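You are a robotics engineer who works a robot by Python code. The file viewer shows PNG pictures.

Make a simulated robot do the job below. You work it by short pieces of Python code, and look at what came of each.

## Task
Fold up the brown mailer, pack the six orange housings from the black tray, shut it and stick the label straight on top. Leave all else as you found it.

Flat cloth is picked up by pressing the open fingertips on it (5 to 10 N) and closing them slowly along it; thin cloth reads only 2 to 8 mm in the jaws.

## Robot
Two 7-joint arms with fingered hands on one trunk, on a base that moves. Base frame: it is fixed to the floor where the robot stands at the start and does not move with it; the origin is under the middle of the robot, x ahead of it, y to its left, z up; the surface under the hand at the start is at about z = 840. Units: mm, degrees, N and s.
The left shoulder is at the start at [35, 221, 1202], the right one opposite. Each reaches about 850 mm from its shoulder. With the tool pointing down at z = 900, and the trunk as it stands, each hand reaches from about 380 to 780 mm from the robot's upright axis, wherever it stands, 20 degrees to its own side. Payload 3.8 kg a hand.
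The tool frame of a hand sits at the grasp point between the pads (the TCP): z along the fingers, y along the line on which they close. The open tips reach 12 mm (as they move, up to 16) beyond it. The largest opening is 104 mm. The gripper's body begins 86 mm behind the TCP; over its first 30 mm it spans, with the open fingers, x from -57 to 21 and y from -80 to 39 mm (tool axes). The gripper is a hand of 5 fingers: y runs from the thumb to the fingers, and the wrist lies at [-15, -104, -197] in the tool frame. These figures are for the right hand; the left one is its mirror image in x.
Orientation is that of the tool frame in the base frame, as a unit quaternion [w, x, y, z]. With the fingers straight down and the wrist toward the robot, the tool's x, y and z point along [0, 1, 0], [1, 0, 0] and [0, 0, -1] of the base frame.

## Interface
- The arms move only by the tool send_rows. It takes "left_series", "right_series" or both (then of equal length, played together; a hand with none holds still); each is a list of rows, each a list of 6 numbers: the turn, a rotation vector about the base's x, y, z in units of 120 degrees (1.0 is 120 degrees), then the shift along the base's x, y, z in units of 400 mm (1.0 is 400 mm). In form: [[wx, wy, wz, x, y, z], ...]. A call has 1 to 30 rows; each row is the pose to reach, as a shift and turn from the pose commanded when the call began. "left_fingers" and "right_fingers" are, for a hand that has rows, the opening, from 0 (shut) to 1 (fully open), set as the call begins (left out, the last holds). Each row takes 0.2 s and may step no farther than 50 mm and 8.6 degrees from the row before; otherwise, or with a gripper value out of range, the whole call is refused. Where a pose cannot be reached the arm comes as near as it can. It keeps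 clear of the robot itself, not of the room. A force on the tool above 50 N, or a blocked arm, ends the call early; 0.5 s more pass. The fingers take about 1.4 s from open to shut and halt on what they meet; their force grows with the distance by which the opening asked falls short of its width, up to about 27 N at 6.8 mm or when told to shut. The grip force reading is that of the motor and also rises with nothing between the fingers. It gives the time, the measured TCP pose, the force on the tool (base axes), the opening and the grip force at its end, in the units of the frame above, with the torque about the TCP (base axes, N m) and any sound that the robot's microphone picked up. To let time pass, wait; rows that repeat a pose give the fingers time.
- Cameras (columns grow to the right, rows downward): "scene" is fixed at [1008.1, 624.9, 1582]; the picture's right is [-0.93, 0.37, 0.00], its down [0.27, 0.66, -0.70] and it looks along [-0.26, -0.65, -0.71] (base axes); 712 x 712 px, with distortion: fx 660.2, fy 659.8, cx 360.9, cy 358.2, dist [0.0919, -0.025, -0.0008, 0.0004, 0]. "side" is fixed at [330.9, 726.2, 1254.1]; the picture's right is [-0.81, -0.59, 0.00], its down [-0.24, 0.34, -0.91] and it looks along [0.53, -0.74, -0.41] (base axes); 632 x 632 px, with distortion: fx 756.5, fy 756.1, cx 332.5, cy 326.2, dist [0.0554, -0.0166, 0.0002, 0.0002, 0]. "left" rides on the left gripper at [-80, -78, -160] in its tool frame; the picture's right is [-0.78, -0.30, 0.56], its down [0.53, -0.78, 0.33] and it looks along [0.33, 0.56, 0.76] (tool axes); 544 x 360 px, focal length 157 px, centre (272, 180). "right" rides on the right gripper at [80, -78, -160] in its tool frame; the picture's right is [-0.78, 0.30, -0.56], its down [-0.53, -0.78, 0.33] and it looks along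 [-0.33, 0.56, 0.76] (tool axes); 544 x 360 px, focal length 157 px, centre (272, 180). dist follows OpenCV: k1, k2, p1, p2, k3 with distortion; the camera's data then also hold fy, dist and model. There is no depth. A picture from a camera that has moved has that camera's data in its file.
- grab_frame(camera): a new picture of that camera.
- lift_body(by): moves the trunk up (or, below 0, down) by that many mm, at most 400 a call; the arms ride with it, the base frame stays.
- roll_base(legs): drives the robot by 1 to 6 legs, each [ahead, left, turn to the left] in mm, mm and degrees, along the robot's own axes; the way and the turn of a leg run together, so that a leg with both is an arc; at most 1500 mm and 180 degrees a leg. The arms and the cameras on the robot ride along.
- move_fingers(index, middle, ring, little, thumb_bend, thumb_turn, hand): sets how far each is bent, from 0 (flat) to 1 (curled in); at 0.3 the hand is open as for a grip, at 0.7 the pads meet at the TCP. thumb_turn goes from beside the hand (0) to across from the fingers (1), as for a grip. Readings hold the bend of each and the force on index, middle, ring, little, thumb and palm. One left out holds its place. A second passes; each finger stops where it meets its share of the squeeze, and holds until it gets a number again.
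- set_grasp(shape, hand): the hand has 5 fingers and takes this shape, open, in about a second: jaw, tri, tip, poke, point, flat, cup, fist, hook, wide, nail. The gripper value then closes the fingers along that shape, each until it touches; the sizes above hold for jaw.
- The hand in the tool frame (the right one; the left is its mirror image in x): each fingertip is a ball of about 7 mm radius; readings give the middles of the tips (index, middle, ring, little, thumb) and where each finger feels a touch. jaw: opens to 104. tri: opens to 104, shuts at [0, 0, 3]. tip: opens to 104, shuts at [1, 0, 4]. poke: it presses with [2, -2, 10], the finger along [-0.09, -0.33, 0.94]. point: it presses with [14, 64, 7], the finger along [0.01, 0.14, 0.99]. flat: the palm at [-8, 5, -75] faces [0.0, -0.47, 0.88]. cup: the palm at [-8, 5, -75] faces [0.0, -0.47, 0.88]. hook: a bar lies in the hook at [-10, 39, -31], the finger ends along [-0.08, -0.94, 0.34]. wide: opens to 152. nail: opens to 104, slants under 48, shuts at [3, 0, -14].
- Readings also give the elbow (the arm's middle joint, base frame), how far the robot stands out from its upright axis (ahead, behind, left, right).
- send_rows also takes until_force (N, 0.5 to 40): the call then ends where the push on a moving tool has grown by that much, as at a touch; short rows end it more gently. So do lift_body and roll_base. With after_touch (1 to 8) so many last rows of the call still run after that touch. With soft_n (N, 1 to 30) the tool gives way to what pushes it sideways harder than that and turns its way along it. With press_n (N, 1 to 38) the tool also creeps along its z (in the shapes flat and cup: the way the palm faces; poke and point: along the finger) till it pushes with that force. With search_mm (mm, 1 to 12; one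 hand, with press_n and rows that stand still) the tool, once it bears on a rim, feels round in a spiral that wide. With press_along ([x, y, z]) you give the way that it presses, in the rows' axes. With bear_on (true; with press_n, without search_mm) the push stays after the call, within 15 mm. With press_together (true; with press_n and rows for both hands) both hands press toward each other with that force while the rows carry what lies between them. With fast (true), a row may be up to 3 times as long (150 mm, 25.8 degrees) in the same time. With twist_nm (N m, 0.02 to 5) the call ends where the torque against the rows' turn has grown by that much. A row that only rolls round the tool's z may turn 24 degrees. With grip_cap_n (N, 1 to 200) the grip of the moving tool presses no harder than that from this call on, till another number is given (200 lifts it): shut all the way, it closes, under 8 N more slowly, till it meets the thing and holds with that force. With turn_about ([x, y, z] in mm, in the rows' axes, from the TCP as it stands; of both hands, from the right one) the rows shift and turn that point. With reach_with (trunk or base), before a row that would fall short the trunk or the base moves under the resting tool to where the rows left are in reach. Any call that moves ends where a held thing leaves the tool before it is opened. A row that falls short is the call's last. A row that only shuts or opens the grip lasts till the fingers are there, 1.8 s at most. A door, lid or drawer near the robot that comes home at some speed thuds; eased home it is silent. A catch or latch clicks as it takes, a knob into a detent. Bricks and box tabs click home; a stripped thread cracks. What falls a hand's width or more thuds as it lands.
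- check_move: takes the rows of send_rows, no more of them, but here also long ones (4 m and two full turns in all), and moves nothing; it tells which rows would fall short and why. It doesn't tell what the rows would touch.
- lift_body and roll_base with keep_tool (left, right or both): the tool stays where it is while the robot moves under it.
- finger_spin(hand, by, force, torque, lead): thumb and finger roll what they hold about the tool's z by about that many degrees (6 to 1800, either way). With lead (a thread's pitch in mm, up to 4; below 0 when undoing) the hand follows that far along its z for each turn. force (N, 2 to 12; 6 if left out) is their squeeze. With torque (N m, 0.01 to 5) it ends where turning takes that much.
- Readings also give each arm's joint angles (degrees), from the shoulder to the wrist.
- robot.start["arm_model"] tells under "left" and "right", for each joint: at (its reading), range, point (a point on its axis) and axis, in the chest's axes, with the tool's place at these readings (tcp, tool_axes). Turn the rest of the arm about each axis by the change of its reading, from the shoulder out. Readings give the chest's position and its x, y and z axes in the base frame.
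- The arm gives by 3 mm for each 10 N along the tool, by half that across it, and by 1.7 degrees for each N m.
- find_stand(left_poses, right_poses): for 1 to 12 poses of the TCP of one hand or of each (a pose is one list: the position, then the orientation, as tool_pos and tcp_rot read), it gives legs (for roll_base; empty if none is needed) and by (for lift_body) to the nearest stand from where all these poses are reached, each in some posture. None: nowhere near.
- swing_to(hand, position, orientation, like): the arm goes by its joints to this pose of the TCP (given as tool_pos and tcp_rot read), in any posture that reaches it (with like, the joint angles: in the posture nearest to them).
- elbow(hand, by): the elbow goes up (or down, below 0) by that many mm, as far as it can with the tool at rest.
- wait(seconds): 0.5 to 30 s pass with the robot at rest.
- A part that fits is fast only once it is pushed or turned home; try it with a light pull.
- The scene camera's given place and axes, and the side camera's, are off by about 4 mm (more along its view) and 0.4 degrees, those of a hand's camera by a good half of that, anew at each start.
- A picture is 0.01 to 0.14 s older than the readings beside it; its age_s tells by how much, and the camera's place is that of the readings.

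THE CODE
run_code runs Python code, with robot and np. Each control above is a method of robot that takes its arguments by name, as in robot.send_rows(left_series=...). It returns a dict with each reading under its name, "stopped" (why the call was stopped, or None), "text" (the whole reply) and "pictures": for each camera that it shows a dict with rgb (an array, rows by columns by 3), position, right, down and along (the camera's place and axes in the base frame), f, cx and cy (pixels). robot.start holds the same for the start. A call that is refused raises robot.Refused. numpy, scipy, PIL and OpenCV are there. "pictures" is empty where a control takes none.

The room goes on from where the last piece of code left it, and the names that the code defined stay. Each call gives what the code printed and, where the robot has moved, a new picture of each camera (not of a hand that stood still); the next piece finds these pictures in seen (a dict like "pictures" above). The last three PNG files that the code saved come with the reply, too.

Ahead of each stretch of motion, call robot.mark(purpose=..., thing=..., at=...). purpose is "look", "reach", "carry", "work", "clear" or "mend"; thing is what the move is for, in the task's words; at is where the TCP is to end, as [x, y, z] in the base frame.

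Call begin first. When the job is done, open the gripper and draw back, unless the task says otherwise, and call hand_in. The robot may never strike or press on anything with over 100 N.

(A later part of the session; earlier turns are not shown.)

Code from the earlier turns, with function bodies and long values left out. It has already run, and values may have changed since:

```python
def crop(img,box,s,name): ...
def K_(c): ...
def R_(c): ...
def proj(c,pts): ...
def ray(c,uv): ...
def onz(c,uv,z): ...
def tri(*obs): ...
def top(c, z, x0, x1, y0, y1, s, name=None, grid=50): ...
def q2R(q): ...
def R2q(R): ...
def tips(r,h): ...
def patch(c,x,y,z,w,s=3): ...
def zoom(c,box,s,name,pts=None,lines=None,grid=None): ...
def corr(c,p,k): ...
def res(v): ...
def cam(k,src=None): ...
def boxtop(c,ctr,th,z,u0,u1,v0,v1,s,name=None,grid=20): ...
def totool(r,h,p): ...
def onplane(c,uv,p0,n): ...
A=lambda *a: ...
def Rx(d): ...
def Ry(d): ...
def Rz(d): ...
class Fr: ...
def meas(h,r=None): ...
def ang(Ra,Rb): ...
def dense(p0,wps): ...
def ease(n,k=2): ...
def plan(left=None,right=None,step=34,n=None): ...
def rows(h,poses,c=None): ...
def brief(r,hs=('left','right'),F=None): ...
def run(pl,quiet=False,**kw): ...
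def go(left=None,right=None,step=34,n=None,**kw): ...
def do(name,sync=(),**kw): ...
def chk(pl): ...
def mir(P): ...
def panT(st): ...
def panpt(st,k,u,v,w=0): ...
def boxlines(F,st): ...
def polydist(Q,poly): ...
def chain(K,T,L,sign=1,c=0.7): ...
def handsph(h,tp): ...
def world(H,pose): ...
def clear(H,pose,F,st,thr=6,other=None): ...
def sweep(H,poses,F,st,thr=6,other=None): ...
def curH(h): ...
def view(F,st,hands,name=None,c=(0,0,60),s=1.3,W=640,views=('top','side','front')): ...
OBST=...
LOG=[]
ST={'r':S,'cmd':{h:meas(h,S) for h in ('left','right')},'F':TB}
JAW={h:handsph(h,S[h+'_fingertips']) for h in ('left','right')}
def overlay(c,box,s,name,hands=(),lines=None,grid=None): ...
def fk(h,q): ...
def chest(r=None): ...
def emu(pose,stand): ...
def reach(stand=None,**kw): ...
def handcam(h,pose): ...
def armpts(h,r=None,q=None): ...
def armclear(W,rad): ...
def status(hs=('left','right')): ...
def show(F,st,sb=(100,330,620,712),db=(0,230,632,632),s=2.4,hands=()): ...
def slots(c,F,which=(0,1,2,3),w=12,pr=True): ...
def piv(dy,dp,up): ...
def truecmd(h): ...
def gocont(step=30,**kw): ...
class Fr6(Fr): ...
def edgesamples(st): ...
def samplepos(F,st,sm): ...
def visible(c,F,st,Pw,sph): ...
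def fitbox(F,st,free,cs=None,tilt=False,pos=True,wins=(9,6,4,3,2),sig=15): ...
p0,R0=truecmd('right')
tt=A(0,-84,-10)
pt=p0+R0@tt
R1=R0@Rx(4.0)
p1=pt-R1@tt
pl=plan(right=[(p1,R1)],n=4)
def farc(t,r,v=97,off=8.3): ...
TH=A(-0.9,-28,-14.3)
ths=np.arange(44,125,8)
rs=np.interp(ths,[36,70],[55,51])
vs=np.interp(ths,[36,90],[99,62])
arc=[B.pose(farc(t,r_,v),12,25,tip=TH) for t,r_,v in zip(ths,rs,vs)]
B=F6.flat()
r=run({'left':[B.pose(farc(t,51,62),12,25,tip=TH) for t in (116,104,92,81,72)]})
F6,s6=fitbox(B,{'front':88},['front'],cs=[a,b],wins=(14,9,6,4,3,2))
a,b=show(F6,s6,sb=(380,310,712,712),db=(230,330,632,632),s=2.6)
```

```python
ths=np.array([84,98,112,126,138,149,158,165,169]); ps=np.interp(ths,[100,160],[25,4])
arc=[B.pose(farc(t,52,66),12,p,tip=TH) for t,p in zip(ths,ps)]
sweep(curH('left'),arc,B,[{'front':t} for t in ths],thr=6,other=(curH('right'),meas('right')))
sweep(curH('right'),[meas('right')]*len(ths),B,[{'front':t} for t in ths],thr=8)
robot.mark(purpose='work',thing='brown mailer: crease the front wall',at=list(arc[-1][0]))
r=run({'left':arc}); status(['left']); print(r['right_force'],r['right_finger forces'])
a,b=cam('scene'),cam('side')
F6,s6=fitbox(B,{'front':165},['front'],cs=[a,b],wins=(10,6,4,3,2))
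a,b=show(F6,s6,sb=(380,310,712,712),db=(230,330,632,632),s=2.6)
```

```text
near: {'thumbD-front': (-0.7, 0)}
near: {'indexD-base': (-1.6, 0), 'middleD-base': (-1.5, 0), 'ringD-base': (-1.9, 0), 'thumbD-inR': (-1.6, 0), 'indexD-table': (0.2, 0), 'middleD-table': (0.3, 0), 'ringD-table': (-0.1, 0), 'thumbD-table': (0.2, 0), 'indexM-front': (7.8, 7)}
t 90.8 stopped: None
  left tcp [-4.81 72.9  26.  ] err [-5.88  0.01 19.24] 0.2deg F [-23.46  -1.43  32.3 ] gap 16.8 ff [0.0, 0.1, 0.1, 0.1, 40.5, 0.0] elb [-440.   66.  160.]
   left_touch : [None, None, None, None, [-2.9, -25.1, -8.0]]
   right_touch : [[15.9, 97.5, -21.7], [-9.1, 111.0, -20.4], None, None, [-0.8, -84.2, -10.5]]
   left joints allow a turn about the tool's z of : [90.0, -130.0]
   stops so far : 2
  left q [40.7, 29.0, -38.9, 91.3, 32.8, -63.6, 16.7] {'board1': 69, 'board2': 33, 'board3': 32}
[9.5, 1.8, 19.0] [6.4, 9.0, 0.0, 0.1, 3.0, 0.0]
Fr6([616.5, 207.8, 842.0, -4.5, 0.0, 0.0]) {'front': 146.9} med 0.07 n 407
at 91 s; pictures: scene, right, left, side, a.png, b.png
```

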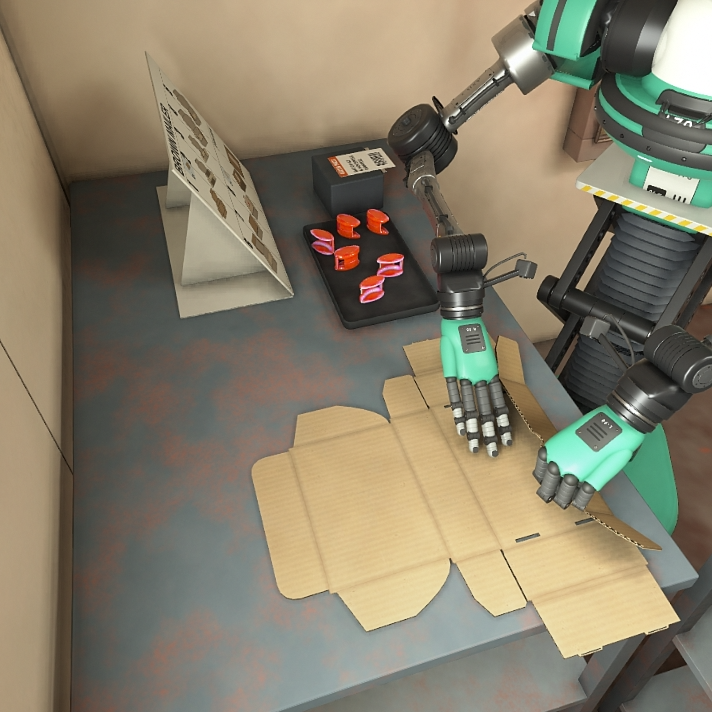

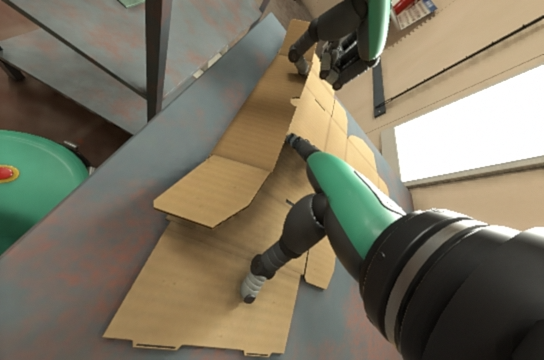

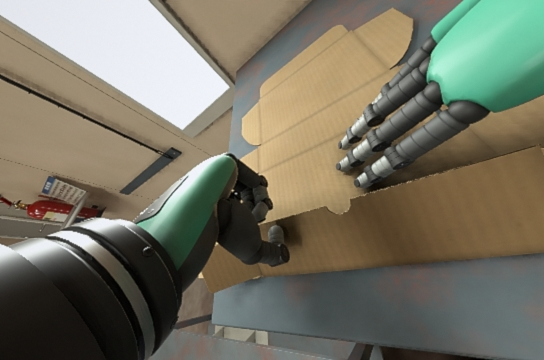

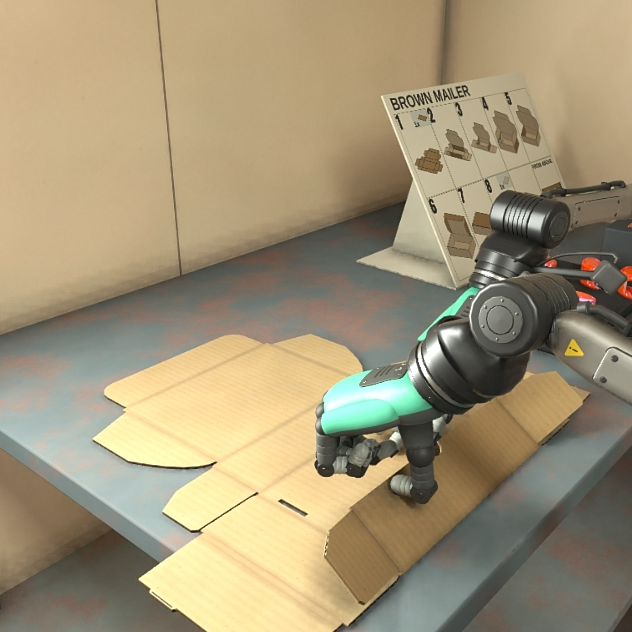

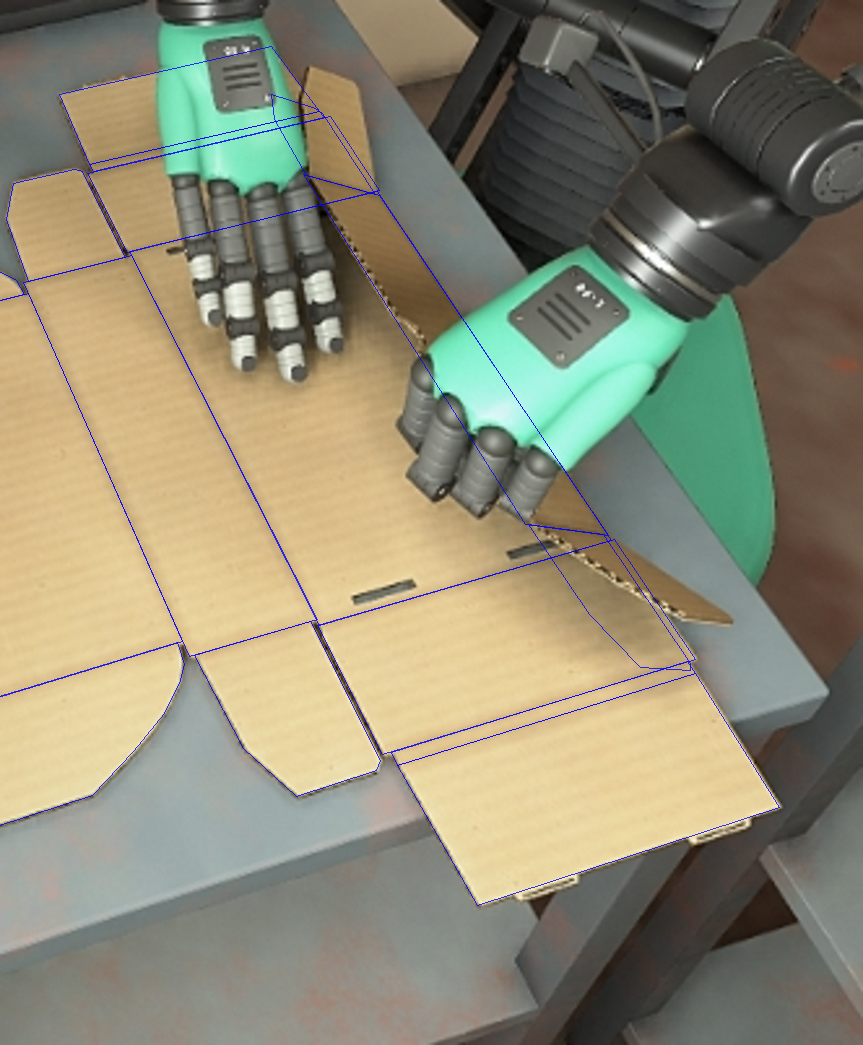

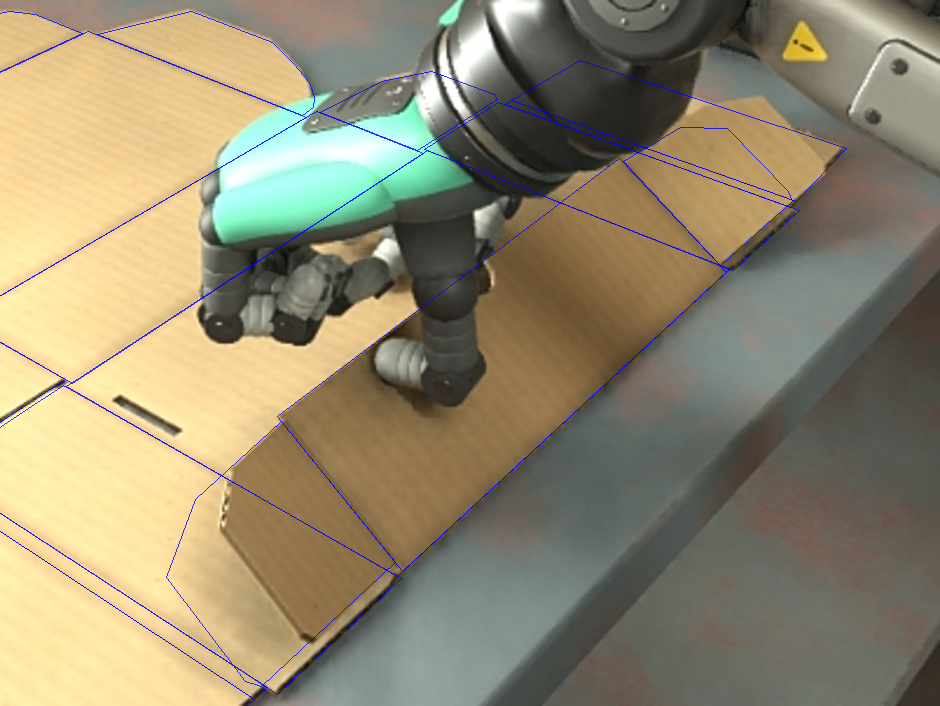

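```python
import inspect
print(LOG[-3:] if isinstance(LOG,list) else LOG)
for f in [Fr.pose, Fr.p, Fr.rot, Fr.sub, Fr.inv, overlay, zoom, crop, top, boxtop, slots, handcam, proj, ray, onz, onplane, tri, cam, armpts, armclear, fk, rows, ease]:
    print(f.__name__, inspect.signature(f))
st={'front':147,'feL':-20,'feR':-20}
a,b=show(F6,st)
for h in ('left','right'):
    p,R=meas(h); print(h,F6.inv(p), F6.inv(tips(ST['r'],h)))
print({k:v for k,v in ST['r'].items() if k not in('text','pictures')})
```

```text
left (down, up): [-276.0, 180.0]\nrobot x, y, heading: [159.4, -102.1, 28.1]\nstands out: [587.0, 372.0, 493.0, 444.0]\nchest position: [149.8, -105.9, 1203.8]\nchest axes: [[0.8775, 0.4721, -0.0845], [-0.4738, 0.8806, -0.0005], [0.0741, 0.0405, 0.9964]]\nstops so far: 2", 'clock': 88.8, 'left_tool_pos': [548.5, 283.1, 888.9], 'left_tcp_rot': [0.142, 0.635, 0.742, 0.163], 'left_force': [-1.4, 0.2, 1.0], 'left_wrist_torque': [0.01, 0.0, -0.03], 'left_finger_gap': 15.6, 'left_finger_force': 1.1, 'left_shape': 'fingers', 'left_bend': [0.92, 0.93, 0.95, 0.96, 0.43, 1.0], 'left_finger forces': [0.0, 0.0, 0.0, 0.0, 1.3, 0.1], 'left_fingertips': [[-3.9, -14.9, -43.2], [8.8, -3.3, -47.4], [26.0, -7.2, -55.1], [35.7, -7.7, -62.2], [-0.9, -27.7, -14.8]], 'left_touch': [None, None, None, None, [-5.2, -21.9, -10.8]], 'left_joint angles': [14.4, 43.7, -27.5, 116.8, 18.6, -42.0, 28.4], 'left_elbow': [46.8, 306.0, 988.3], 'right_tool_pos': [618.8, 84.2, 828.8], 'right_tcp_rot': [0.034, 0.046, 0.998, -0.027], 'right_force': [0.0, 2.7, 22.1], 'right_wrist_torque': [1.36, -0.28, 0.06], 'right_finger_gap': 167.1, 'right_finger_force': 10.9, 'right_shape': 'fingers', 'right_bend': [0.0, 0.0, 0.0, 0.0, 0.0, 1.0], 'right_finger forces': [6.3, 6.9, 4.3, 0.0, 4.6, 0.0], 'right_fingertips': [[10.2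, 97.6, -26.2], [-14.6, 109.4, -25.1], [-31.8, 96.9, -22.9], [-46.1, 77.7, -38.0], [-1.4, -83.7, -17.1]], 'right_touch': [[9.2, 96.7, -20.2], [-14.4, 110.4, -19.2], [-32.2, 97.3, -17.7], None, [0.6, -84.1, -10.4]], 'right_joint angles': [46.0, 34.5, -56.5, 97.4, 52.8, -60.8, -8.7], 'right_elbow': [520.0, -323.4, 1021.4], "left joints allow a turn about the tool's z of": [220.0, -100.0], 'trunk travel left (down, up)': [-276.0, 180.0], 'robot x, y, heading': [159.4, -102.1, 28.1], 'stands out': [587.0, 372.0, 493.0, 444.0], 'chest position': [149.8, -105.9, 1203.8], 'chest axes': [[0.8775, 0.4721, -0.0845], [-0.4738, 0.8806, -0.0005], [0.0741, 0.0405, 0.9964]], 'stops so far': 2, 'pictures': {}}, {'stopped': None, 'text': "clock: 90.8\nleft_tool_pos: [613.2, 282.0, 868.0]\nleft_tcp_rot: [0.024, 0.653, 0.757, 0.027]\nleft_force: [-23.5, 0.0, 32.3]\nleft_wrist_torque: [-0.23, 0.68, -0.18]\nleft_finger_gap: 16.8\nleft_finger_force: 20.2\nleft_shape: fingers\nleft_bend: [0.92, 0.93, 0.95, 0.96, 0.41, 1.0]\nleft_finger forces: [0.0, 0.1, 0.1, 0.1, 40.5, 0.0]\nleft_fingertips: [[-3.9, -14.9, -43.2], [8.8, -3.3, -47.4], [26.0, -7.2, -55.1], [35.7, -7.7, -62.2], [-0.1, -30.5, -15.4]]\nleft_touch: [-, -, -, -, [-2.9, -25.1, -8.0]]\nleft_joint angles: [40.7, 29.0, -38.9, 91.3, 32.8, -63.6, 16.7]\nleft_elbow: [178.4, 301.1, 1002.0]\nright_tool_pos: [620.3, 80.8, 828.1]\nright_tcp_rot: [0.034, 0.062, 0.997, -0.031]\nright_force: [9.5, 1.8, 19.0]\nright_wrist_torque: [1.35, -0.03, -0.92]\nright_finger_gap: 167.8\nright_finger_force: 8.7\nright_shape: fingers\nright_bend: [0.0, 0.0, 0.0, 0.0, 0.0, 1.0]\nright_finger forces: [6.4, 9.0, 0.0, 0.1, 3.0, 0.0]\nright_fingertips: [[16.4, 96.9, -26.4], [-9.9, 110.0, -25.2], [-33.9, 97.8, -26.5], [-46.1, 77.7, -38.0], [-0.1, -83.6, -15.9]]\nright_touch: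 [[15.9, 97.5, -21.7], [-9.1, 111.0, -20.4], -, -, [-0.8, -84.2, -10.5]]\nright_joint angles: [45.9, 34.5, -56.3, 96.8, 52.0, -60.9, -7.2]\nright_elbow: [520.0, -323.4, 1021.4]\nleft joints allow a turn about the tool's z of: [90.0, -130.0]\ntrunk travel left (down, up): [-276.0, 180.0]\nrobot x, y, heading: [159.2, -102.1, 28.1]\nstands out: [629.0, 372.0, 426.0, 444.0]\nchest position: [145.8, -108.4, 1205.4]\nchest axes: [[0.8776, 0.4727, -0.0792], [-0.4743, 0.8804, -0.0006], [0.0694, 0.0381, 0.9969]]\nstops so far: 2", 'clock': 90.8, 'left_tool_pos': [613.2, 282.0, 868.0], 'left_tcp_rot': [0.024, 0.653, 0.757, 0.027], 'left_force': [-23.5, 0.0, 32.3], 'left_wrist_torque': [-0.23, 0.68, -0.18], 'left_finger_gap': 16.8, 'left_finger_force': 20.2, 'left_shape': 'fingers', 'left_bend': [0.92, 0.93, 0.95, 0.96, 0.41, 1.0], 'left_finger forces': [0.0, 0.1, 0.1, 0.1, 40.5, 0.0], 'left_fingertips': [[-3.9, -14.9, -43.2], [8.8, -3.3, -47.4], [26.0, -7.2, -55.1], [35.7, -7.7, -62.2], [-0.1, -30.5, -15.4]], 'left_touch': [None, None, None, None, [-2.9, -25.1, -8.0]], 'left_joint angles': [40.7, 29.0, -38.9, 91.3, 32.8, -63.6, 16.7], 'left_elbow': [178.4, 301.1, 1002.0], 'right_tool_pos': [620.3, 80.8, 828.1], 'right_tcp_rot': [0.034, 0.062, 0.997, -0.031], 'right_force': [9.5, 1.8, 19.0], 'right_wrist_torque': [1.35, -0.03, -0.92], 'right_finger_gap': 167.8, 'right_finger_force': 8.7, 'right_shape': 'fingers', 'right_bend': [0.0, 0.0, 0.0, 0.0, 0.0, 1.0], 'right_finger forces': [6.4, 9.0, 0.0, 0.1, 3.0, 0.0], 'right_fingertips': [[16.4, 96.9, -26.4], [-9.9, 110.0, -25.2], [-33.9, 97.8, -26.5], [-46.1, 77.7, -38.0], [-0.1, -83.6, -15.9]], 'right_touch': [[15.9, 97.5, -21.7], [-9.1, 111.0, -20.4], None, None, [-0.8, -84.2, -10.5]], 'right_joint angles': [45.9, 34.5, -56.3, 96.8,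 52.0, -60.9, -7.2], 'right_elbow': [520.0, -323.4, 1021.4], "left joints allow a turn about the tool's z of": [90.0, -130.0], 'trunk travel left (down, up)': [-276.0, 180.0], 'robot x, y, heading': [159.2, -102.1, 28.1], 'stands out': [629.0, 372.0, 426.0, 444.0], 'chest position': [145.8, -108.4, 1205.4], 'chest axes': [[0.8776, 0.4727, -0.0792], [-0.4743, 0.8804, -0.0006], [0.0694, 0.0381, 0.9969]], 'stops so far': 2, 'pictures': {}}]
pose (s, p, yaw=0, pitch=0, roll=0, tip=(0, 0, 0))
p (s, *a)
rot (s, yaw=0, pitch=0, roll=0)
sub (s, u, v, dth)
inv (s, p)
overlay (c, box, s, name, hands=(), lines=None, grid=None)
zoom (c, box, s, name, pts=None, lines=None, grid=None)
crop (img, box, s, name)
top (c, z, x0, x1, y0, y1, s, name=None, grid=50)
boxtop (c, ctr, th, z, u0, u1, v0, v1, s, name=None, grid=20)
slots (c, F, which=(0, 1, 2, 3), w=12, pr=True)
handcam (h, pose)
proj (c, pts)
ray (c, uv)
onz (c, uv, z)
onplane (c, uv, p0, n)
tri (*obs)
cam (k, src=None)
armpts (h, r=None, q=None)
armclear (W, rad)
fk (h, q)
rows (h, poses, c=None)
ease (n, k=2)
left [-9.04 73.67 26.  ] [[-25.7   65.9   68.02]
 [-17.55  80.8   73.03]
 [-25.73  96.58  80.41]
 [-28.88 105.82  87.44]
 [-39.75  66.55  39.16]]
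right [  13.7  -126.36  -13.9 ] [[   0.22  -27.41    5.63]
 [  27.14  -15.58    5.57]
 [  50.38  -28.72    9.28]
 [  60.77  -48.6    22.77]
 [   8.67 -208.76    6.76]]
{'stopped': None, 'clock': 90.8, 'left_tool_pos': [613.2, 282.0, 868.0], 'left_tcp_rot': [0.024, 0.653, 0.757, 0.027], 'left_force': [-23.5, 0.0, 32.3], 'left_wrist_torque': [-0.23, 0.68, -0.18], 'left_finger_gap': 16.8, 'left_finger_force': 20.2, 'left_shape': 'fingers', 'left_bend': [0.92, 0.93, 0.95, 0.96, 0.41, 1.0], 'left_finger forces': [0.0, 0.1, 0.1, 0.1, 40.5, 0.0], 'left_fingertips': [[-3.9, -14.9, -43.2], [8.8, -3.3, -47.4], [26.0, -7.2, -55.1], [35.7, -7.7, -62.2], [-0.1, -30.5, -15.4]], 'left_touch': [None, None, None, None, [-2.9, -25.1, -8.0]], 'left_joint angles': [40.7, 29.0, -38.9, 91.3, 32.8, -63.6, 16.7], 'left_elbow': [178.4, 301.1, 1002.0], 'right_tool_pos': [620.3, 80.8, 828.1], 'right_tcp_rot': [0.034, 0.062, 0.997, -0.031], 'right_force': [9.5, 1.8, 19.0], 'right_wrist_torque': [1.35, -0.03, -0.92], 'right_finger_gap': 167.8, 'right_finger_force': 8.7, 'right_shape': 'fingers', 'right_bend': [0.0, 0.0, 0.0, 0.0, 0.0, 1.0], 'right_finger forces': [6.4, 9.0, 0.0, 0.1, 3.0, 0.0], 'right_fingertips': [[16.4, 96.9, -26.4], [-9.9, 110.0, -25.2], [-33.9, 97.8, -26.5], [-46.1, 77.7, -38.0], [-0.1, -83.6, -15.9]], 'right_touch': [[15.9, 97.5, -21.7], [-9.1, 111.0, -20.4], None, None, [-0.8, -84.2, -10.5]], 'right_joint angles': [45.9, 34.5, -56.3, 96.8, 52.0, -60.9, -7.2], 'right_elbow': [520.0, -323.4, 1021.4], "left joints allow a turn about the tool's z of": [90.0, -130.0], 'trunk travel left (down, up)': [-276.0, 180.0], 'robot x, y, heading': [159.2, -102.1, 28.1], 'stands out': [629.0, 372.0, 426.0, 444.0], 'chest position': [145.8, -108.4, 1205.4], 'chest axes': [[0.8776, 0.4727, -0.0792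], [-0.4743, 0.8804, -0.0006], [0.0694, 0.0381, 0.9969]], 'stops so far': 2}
at 91 s; pictures: a.png, b.png
```

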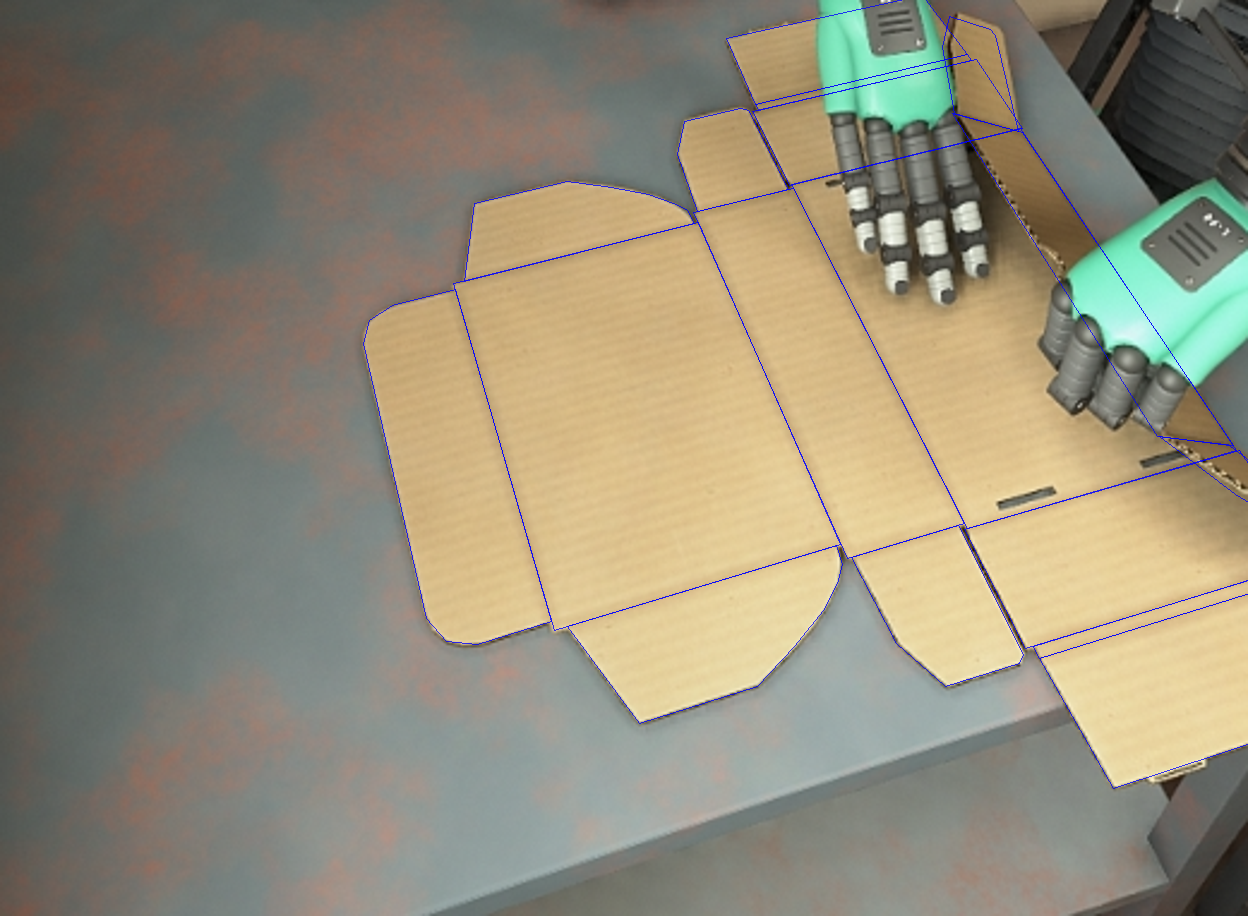

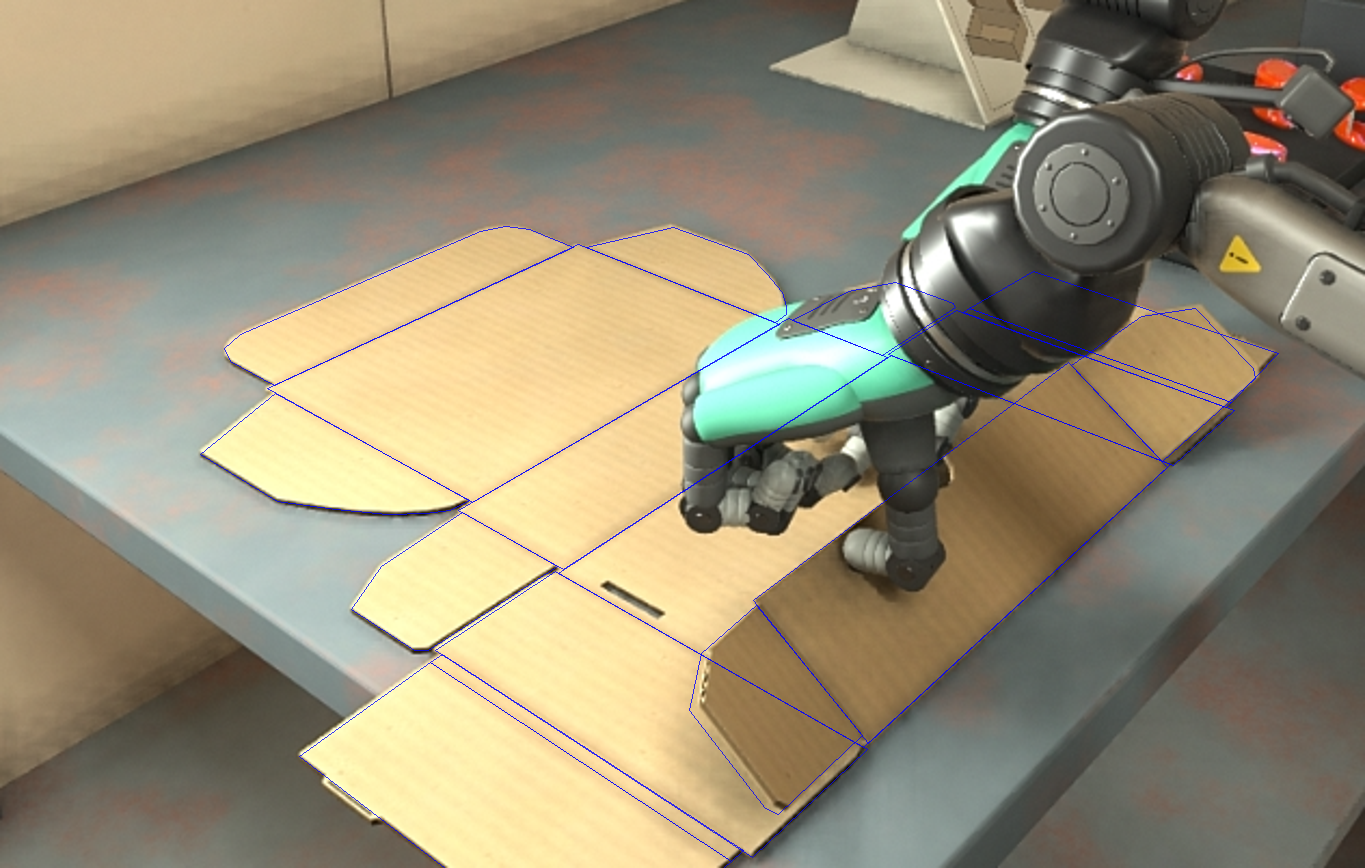

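```python
Ps=[F6.pose(farc(t,52,66),12+1,p,tip=TH) for t,p in ((140,6),(120,10),(100,16),(82,22),(68,26))]
robot.mark(purpose='clear',thing='front wall of the mailer',at=list(map(float,Ps[-1][0])))
r=go(left=Ps,step=22)
status(('left',))
Ff,stf=None,None
res=fitbox(F6,{'front':85,'feL':-10,'feR':-10},['front','feL','feR'])
print(res)
```

```text
t 92.8 stopped: None
  left tcp [-68.17  73.56  45.2 ] err [ 0.84 -0.72 -0.33] 0.2deg F [-0.4  -0.02 -0.4 ] gap 15.4 ff [0.1, 0.0, 0.1, 0.0, 0.0, 0.1] elb [-577.   67.  153.]
   right_touch : [[15.5, 98.1, -22.0], [-6.1, 112.1, -21.5], None, None, [2.7, -83.8, -10.7]]
   left joints allow a turn about the tool's z of : [30.0, -100.0]
   stops so far : 2
  left q [14.2, 44.9, -27.8, 116.2, 18.3, -39.6, 29.2] {'board1': 64, 'board2': 43, 'board3': 50}
Fr6([616.6, 207.8, 842.0, -4.4, 0.0, 0.0]) {'front': 75.7, 'feL': -7.9, 'feR': -6.7} med 0.03 n 455
(Fr6([616.6, 207.8, 842.0, -4.4, 0.0, 0.0]), {'front': np.float64(75.6652468759316), 'feL': np.float64(-7.873200710501654), 'feR': np.float64(-6.726624375777413)})
at 93 s; pictures: scene, left, side
```

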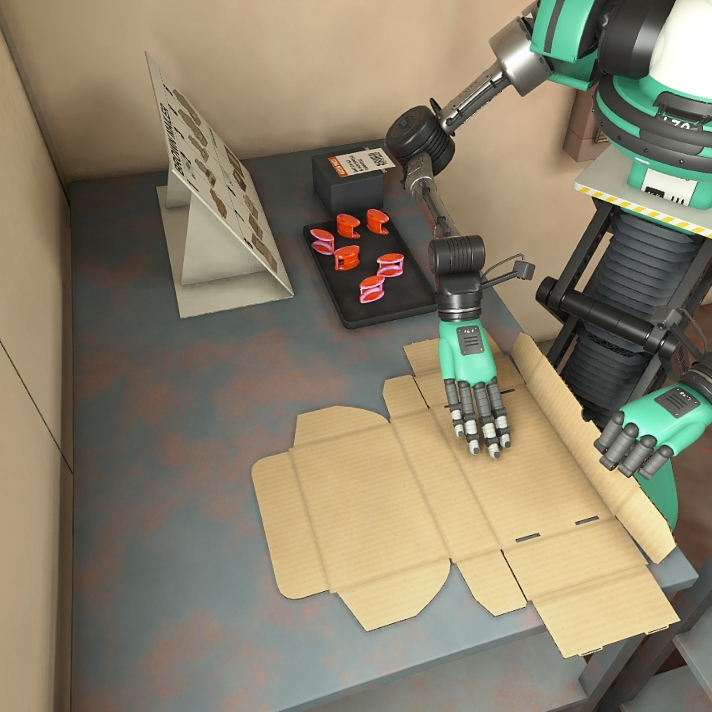

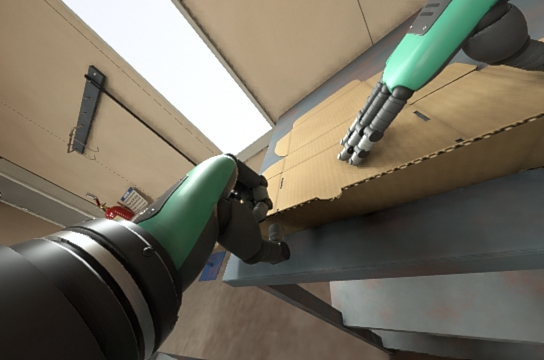

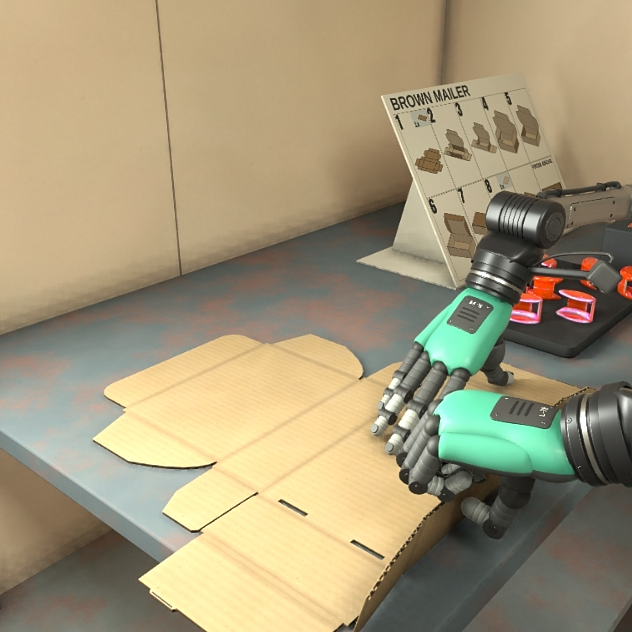

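```python
am=robot.start['arm_model']
for h in ('left','right'):
    print(h,{k:v for k,v in am[h].items()} if isinstance(am[h],dict) else am[h])
print(robot.check_move(left_series=[[0,0,0,0,-0.1,0]])['text'])
print(JAW); print(curH('left')); print(OBST)
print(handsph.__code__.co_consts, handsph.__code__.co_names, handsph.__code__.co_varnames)
print(len(LOG))
for r in LOG:
    print(r['clock'], r['left_joint angles'], r['right_joint angles'])
```

```text
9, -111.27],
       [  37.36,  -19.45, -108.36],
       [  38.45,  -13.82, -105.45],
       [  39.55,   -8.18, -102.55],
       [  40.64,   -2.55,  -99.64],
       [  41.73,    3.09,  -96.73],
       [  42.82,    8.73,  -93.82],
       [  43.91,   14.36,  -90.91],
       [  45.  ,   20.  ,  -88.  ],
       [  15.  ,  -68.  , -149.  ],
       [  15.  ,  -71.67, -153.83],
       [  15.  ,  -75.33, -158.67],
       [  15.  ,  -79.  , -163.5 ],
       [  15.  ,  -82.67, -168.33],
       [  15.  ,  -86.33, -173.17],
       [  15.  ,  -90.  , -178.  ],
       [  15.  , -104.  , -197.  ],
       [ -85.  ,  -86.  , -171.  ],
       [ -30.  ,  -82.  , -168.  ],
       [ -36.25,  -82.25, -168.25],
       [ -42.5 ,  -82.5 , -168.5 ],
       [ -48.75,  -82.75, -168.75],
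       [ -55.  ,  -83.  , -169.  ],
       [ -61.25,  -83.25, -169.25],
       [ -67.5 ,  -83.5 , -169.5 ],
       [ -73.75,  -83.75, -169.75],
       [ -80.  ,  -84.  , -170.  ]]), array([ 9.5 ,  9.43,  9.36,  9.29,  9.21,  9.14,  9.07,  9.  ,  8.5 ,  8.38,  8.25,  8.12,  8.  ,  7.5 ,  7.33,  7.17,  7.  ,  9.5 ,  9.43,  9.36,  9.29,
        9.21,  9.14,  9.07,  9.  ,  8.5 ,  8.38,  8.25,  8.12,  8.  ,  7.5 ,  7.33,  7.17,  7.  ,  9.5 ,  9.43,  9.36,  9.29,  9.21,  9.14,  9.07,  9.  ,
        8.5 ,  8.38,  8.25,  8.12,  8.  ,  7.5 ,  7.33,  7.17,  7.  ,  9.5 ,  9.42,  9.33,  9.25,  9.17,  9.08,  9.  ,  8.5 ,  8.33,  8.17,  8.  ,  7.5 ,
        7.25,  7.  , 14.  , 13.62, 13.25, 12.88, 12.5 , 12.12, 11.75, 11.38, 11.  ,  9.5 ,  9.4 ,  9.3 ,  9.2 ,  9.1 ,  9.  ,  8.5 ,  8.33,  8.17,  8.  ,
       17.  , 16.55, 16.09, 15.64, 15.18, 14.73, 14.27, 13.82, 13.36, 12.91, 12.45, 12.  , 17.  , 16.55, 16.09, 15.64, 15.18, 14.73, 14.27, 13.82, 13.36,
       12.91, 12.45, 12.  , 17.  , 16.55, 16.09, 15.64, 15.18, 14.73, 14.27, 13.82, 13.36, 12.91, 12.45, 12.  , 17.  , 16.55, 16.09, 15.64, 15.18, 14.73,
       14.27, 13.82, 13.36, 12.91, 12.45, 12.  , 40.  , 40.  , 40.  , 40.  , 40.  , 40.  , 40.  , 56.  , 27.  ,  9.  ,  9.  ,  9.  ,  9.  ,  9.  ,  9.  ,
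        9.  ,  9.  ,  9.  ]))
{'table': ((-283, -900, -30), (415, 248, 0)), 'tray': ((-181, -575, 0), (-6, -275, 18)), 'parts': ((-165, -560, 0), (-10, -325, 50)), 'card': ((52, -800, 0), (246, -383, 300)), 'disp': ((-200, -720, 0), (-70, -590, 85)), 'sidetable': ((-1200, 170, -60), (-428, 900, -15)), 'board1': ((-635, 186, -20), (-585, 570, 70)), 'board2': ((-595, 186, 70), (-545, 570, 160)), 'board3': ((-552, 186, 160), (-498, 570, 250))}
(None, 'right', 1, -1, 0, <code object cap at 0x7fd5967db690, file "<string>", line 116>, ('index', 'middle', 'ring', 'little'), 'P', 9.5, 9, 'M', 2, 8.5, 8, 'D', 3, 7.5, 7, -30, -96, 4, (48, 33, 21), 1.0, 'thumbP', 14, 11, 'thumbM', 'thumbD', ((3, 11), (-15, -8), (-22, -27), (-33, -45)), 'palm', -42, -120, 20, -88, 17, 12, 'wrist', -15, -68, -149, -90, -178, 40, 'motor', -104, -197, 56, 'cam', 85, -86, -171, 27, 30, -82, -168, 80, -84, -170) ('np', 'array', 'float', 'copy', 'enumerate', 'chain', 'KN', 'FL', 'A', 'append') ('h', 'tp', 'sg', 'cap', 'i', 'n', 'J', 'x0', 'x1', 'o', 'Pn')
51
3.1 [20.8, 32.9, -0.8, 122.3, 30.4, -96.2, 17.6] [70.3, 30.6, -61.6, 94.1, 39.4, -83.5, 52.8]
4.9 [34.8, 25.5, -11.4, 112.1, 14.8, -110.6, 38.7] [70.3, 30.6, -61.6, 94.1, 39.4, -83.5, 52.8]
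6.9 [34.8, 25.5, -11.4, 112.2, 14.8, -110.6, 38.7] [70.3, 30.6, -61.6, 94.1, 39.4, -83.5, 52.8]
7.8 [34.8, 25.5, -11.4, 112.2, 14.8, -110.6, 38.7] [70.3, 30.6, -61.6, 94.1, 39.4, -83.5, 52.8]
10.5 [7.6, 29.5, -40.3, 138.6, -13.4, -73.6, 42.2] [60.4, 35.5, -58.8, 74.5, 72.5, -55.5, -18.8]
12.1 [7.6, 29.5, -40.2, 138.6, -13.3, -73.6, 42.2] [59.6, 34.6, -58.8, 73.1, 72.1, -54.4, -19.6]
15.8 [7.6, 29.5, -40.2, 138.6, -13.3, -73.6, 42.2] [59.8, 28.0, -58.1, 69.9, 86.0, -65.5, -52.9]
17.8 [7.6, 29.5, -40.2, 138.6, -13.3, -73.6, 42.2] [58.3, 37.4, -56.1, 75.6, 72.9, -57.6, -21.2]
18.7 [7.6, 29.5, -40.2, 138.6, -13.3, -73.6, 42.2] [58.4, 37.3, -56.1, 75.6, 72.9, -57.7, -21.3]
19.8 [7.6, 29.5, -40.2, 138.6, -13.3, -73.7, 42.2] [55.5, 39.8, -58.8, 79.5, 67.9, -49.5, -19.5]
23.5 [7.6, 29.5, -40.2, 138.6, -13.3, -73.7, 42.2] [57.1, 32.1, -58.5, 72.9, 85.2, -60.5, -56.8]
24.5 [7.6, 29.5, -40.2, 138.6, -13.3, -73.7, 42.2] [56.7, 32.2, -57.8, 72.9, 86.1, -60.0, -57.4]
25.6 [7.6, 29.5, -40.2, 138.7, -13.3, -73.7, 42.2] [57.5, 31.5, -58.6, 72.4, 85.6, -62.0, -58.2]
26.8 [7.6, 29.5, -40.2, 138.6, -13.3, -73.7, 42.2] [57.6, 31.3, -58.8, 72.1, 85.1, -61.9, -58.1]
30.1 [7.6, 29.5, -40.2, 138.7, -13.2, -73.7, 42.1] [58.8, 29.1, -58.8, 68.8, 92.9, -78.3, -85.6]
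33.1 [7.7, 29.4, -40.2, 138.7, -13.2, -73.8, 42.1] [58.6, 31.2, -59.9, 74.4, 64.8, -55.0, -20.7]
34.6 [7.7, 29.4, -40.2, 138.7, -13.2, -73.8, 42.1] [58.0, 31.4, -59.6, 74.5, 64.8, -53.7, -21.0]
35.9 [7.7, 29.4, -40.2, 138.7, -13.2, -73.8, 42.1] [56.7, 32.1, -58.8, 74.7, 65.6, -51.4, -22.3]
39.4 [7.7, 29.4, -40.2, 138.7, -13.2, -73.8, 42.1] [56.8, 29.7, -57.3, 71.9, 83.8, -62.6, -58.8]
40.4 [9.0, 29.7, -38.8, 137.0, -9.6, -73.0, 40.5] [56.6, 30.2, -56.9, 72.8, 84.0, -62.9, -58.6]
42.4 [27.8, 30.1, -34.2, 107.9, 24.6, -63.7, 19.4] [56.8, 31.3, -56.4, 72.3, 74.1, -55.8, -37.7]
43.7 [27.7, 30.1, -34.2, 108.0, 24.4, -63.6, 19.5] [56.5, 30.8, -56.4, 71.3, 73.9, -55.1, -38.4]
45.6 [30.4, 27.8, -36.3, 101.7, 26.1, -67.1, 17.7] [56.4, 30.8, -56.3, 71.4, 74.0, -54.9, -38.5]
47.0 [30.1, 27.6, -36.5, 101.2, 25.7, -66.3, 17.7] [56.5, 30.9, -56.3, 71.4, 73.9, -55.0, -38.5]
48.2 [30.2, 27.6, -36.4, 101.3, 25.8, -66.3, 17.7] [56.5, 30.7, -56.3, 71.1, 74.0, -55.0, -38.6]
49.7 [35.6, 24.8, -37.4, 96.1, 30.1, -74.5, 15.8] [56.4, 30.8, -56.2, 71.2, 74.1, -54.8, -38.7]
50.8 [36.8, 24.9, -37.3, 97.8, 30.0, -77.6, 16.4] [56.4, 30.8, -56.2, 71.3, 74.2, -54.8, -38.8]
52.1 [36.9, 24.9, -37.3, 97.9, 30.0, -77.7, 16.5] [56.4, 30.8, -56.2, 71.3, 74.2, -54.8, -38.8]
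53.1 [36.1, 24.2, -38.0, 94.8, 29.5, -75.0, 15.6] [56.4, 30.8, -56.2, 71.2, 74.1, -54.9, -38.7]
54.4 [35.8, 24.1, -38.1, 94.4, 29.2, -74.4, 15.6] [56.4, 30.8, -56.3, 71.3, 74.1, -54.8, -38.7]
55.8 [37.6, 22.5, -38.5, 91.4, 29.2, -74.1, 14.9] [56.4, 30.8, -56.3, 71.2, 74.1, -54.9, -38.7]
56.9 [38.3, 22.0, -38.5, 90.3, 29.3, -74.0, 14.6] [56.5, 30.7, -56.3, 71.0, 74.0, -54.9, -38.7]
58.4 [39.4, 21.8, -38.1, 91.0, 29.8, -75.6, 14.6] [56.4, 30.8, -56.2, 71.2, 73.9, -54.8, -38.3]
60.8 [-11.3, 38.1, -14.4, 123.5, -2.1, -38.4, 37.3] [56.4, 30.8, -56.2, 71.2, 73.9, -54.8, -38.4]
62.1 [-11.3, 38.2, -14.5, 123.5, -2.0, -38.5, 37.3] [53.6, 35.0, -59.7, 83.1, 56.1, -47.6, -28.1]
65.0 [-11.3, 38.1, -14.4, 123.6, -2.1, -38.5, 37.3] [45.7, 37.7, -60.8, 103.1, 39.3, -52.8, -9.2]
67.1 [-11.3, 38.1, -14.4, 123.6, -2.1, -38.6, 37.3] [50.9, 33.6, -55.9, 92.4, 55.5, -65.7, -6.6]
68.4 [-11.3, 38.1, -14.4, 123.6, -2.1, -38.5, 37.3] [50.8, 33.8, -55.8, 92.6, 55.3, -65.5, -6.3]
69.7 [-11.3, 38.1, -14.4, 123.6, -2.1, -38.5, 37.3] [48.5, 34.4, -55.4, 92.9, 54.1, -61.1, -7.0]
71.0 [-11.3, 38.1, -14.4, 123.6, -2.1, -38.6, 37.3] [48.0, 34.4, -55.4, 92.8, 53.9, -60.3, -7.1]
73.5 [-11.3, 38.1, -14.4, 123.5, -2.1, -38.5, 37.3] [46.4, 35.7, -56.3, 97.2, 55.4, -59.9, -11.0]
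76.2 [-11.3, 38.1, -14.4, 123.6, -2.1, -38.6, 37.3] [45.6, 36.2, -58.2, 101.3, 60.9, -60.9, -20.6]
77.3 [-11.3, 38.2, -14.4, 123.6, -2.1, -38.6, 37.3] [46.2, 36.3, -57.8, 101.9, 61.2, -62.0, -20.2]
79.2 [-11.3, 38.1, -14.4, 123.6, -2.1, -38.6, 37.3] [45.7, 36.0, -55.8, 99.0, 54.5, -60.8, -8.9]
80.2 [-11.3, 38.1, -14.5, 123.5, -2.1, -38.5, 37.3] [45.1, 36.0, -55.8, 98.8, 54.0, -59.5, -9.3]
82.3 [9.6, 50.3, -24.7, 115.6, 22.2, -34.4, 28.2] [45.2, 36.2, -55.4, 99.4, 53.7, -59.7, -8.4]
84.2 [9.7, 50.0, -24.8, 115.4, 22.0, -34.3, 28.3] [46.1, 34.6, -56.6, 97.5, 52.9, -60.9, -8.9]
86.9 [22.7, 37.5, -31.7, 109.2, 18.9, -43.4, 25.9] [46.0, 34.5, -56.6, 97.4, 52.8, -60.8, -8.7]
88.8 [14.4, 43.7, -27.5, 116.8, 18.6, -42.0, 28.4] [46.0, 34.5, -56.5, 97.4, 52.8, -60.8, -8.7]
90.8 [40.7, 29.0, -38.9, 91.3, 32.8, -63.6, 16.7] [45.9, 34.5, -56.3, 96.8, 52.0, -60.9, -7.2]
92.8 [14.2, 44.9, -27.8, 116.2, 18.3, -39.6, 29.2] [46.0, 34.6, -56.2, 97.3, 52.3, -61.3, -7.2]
at 93 s; pictures: scene, side
```

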